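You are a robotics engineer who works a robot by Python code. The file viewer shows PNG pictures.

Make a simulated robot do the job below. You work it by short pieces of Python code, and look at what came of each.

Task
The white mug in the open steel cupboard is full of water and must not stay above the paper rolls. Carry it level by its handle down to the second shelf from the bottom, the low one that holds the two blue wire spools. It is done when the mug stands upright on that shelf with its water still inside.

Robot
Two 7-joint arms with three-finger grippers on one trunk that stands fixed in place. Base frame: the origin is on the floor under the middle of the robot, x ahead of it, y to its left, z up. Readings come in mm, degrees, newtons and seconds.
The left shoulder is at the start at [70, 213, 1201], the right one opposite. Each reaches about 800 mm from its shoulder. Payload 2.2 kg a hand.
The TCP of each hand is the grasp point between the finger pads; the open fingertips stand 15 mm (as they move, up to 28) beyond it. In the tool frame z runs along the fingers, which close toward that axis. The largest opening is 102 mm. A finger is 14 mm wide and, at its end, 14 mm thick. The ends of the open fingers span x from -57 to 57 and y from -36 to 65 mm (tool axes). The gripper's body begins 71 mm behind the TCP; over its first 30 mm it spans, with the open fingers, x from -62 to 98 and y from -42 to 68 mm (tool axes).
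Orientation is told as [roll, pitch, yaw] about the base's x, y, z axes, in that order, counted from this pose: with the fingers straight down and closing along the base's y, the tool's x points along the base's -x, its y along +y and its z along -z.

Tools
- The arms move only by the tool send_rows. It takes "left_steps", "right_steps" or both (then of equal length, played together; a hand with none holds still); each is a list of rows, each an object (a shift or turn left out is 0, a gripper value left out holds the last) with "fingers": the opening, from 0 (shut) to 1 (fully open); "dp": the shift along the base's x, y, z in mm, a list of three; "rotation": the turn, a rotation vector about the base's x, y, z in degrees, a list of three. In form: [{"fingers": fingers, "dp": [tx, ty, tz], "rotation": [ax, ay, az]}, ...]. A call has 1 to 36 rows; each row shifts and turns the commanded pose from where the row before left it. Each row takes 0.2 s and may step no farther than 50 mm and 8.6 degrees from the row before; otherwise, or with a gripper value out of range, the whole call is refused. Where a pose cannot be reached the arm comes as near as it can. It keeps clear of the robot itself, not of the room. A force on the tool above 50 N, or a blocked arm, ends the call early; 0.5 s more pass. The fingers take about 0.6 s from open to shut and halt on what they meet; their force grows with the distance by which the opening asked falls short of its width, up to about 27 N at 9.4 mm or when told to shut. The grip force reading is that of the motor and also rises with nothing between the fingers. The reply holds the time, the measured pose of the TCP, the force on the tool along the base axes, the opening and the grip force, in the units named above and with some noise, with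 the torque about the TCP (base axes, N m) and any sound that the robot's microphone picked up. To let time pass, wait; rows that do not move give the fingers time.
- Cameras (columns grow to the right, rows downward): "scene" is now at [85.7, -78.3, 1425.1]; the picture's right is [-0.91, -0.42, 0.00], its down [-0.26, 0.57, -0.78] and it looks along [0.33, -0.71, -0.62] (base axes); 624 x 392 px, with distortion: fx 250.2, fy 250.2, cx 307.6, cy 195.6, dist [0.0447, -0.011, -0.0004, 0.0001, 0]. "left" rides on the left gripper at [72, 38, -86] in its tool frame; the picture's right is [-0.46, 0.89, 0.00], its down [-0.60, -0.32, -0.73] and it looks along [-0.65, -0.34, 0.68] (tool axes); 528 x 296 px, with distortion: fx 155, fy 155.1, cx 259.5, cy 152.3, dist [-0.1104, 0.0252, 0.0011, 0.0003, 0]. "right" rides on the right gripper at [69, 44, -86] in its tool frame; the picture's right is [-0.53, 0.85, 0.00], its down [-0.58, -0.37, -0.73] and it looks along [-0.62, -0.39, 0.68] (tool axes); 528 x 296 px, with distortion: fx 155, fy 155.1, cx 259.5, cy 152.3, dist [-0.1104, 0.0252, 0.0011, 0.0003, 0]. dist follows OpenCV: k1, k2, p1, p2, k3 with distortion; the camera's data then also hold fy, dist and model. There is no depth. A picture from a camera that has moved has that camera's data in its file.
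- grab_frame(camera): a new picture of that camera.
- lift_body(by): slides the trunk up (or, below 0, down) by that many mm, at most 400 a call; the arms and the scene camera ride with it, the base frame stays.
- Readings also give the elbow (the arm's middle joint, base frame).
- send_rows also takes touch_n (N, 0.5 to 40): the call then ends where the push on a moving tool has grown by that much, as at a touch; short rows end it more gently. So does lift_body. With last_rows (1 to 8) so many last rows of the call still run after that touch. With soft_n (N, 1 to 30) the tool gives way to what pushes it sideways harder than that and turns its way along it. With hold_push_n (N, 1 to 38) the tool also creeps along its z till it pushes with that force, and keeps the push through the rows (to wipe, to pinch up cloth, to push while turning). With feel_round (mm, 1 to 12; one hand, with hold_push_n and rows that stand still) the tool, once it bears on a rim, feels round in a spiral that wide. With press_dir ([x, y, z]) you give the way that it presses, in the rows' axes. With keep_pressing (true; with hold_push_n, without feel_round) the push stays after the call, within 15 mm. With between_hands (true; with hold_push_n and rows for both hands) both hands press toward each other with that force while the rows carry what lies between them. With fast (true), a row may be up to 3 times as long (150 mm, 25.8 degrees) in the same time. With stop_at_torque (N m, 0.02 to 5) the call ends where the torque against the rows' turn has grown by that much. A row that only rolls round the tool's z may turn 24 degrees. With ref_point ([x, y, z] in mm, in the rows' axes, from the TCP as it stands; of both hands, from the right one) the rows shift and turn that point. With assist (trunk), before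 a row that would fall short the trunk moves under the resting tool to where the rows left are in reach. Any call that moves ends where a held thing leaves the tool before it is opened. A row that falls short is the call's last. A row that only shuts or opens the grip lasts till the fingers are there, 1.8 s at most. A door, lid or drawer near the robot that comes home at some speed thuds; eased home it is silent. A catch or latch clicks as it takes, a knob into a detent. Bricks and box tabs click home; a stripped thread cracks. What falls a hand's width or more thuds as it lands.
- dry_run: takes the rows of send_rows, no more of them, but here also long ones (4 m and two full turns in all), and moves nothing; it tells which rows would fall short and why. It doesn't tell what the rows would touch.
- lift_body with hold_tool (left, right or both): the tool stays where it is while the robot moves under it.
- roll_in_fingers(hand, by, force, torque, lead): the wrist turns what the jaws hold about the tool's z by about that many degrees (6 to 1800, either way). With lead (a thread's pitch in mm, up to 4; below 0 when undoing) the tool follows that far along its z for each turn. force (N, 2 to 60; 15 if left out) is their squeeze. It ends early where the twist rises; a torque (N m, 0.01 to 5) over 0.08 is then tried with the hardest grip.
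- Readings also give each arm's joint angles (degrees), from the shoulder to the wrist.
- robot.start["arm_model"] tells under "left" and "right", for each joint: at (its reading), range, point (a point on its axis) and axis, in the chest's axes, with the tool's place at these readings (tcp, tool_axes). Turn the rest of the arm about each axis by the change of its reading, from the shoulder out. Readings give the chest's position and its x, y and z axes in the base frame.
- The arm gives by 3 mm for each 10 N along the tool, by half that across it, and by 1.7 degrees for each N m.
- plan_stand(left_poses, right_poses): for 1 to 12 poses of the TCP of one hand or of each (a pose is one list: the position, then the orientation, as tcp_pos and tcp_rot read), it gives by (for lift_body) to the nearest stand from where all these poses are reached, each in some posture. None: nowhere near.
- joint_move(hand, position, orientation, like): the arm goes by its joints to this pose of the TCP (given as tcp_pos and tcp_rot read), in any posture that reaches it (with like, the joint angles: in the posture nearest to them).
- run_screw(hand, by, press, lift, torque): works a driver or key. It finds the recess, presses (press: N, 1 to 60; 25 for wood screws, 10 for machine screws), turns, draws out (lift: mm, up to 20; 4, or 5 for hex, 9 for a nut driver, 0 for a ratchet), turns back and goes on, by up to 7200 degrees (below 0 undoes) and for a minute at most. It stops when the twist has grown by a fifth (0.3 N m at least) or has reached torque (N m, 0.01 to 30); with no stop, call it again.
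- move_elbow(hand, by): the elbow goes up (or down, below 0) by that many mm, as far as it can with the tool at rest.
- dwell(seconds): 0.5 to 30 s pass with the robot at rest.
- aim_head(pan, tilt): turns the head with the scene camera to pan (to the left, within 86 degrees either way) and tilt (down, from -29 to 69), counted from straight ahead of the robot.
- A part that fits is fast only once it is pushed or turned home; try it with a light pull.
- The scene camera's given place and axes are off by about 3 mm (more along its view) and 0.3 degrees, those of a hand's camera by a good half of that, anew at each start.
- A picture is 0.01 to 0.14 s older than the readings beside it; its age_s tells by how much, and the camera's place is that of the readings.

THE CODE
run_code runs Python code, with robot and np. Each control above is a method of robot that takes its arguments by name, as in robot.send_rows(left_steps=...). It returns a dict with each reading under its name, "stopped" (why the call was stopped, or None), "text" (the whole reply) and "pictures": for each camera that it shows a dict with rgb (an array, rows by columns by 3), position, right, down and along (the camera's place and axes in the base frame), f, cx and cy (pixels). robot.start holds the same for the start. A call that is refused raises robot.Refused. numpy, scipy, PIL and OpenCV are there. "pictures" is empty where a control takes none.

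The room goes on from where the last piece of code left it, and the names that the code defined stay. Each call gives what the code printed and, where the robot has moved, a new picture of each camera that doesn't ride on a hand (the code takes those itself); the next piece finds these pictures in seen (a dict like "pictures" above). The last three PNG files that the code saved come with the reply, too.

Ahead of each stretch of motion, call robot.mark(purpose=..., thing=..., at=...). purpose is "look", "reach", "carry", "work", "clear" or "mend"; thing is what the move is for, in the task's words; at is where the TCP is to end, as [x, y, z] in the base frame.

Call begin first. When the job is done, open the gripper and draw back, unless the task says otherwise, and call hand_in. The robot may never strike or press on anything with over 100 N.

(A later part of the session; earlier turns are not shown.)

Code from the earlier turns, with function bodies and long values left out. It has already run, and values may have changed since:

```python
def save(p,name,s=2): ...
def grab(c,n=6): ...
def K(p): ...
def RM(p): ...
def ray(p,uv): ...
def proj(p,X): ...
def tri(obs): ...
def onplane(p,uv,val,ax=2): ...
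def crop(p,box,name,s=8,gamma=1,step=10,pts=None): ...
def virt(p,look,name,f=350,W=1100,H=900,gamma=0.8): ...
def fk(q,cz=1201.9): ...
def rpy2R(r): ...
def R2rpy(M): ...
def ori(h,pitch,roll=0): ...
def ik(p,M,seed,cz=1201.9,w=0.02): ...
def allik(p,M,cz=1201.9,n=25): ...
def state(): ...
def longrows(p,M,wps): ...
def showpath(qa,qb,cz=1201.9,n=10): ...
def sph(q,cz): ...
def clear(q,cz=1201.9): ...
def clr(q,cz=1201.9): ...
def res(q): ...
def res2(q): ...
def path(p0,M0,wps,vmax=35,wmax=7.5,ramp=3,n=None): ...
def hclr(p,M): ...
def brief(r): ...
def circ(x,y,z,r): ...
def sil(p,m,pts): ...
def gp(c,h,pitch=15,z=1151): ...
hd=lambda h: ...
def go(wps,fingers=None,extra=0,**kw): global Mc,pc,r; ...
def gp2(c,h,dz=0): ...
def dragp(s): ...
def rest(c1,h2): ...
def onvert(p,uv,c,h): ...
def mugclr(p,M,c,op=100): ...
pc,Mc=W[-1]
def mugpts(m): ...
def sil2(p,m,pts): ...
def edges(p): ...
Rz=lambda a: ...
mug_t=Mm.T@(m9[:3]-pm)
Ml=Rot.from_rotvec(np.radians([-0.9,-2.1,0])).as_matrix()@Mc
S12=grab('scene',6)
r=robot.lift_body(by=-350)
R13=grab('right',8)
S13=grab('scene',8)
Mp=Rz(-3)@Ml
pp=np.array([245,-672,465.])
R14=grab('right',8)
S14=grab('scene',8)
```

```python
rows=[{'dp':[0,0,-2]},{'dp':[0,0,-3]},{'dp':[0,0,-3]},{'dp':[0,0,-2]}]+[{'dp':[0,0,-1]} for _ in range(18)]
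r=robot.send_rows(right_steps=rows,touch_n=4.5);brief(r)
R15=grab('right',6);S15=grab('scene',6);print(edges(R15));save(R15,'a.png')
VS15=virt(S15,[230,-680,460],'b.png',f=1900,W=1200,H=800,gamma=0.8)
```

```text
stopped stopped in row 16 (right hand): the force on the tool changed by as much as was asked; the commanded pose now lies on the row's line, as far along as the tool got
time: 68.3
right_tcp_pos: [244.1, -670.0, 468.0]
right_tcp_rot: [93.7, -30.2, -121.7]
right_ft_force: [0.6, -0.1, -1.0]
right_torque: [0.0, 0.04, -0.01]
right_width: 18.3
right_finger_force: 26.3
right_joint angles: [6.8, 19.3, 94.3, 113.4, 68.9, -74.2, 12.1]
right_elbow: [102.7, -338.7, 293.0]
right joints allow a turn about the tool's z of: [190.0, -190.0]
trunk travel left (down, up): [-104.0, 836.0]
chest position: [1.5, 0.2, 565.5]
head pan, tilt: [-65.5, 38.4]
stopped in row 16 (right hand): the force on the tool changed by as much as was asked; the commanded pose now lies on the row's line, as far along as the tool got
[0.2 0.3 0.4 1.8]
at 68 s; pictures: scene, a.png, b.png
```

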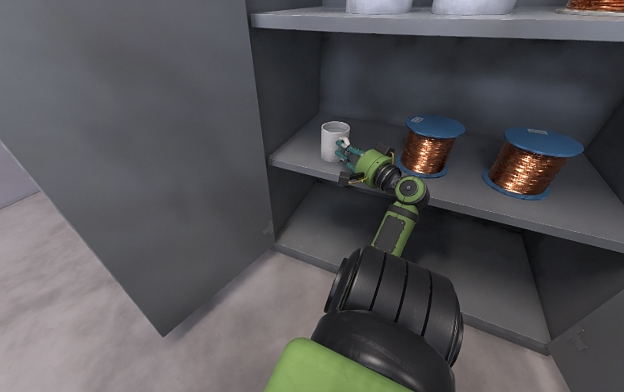

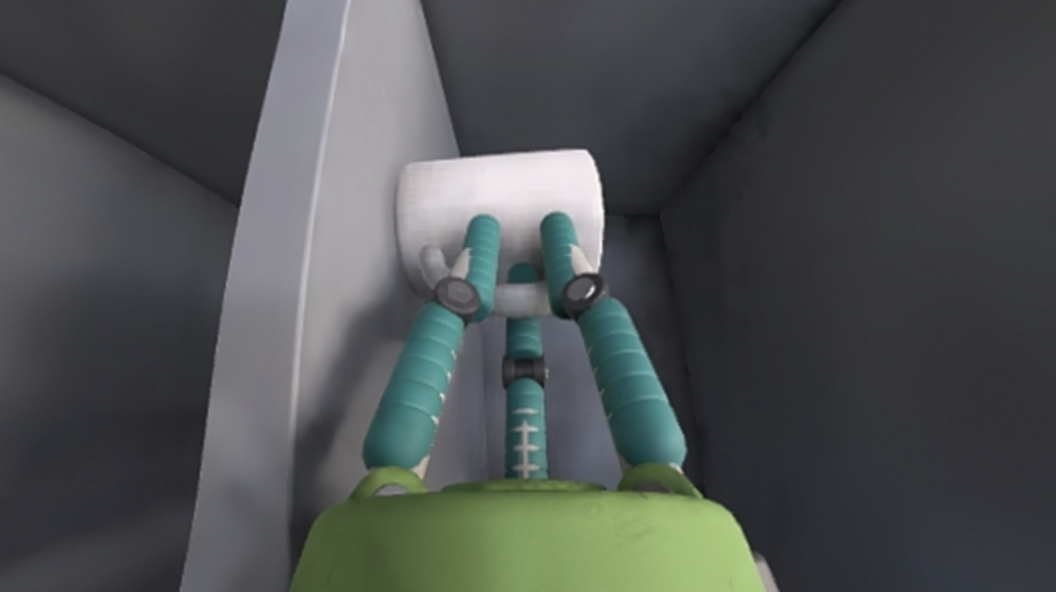

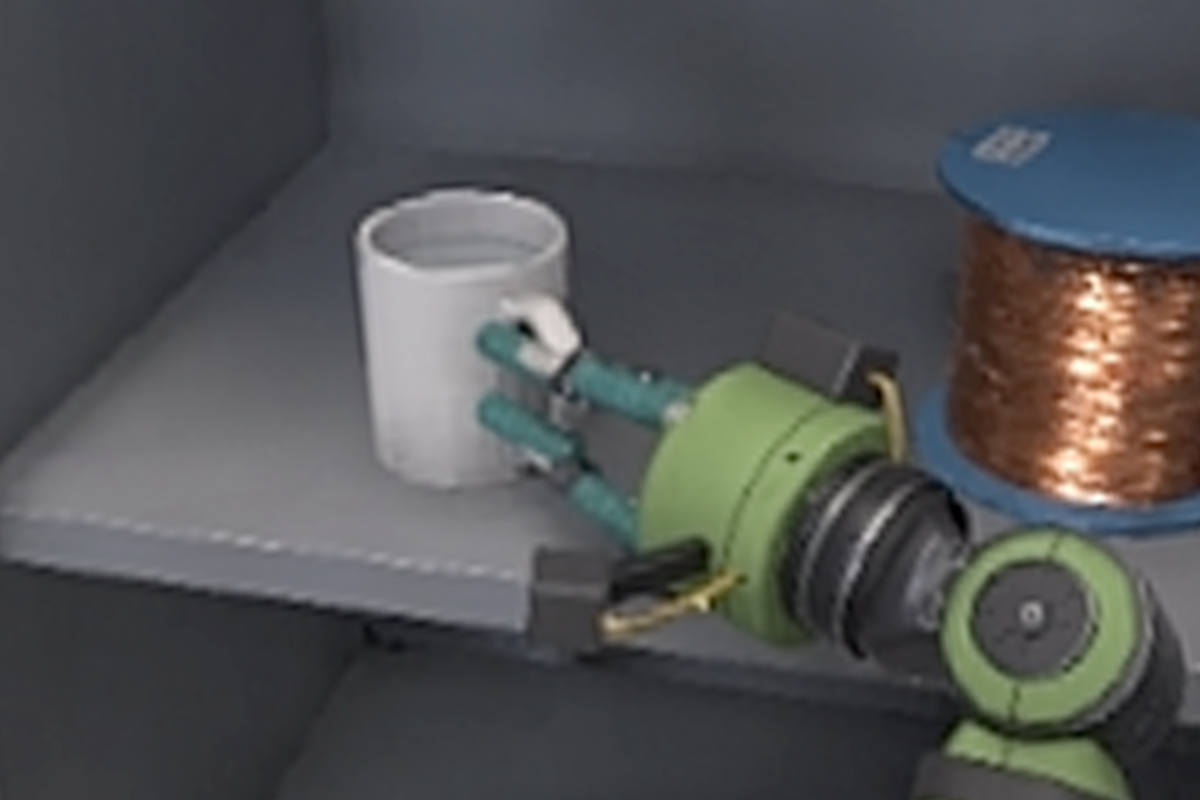

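```python
pc=np.array([245,-672,468.])
pe=np.array([140,-570,520.])
W=path(pc,Mc,[(pc-55*hd(-32)+[0,0,8],Mc),(pe,Rz(8)@Mc)],vmax=22,wmax=4,ramp=3)
rows=[{'fingers':0.26},{'fingers':0.48},{}]+longrows(pc,Mc,W);rows[-3]['fingers']=1.0
t=robot.dry_run(right_steps=rows)['text'];print(t,[w[0] for w in W[-3:]]);assert 'every row' in t
robot.mark(purpose='clear',thing='white mug',at=pe.tolist())
r=robot.send_rows(right_steps=rows);brief(r);pc,Mc=W[-1]
R16=grab('right',8);S16=grab('scene',12)
VR16=virt(R16,[290,-716,460],'a.png',f=700,W=1000,H=800,gamma=0.8)
VS16=virt(S16,[290,-716,460],'b.png',f=3500,W=1000,H=900,gamma=0.8)
```

```text
every row is in reach [array([ 144.4, -578.6,  513.7]), array([ 140.6, -571.2,  519.1]), array([ 140., -570.,  520.])]
stopped None
time: 73.1
right_tcp_pos: [143.1, -567.7, 520.2]
right_tcp_rot: [92.6, -29.8, -113.3]
right_ft_force: [0.4, 0.6, -0.6]
right_torque: [-0.01, 0.01, 0.02]
right_width: 98.9
right_finger_force: 0.1
right_joint angles: [-4.1, 19.9, 117.2, 127.7, 91.5, -94.5, 27.9]
right_elbow: [33.8, -340.9, 292.5]
right joints allow a turn about the tool's z of: [140.0, -200.0]
trunk travel left (down, up): [-104.0, 836.0]
chest position: [1.4, 0.3, 566.0]
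head pan, tilt: [-65.5, 38.4]
at 73 s; pictures: scene, a.png, b.png
```

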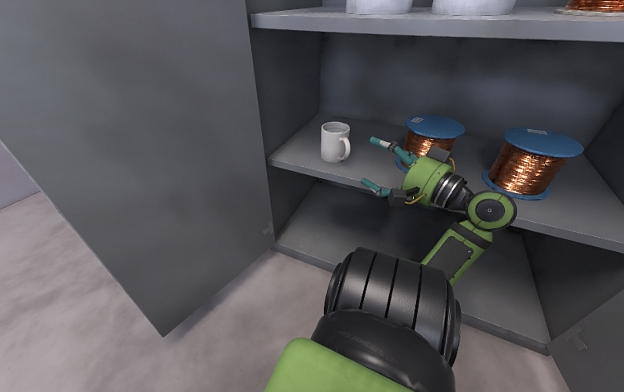

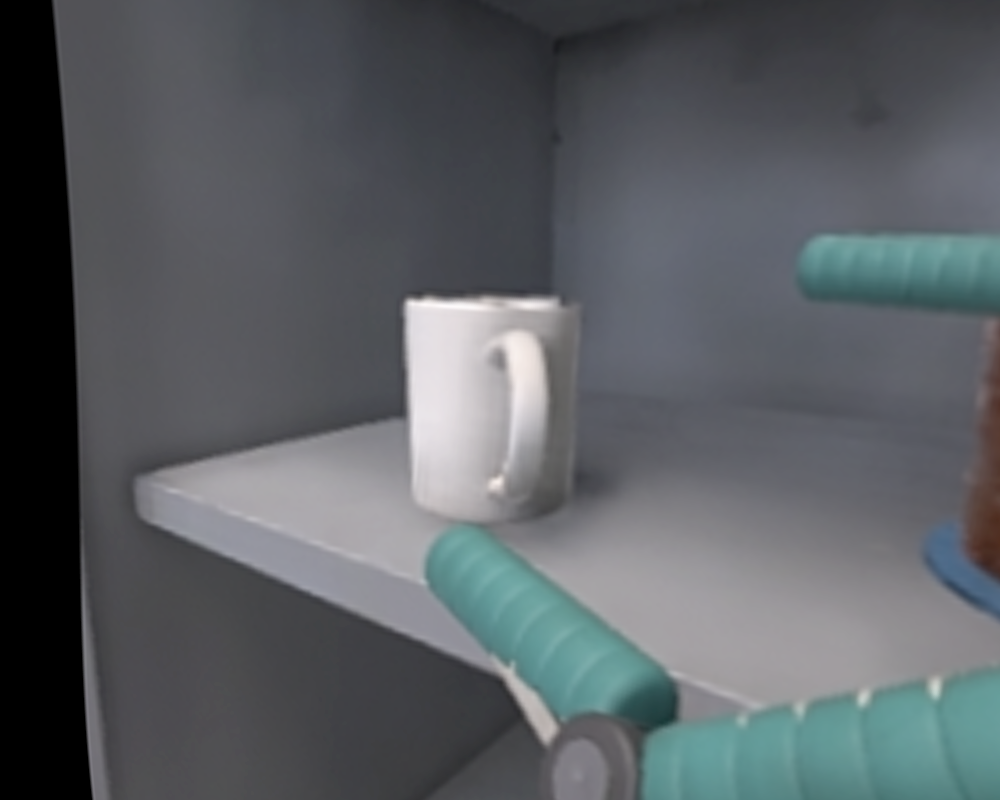

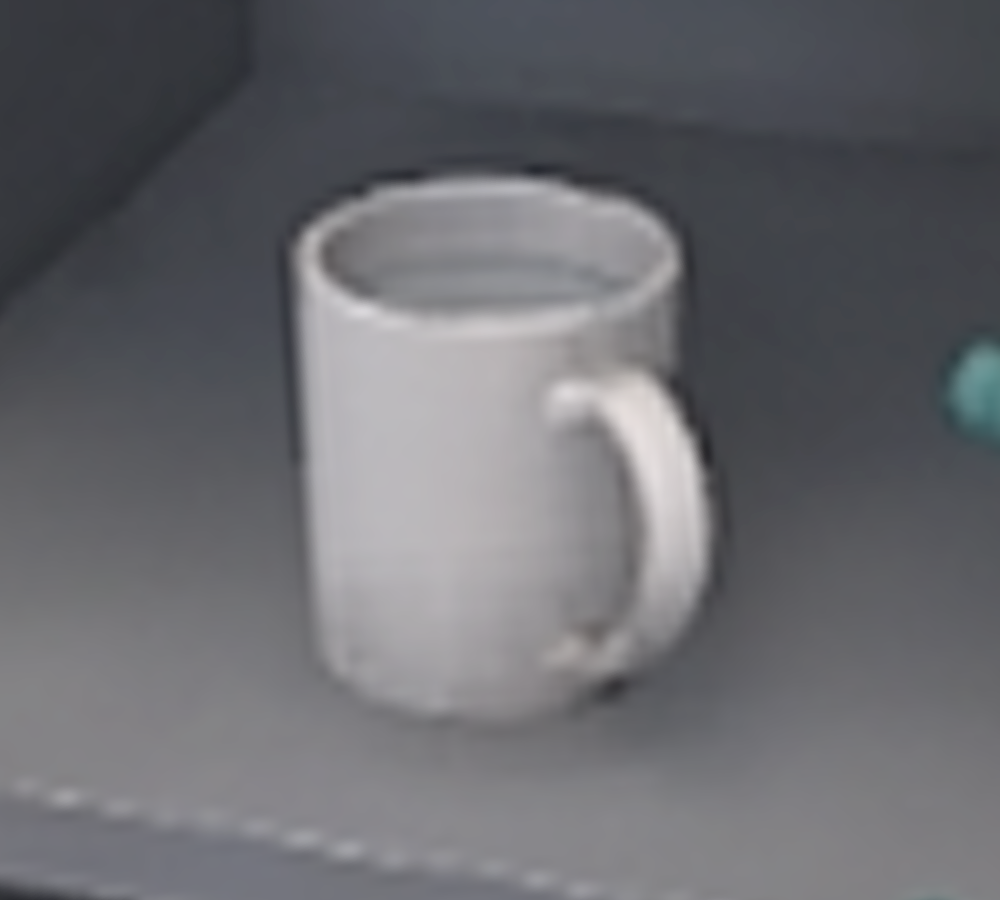

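Request:
hand_in()

```text
Handed in.
```

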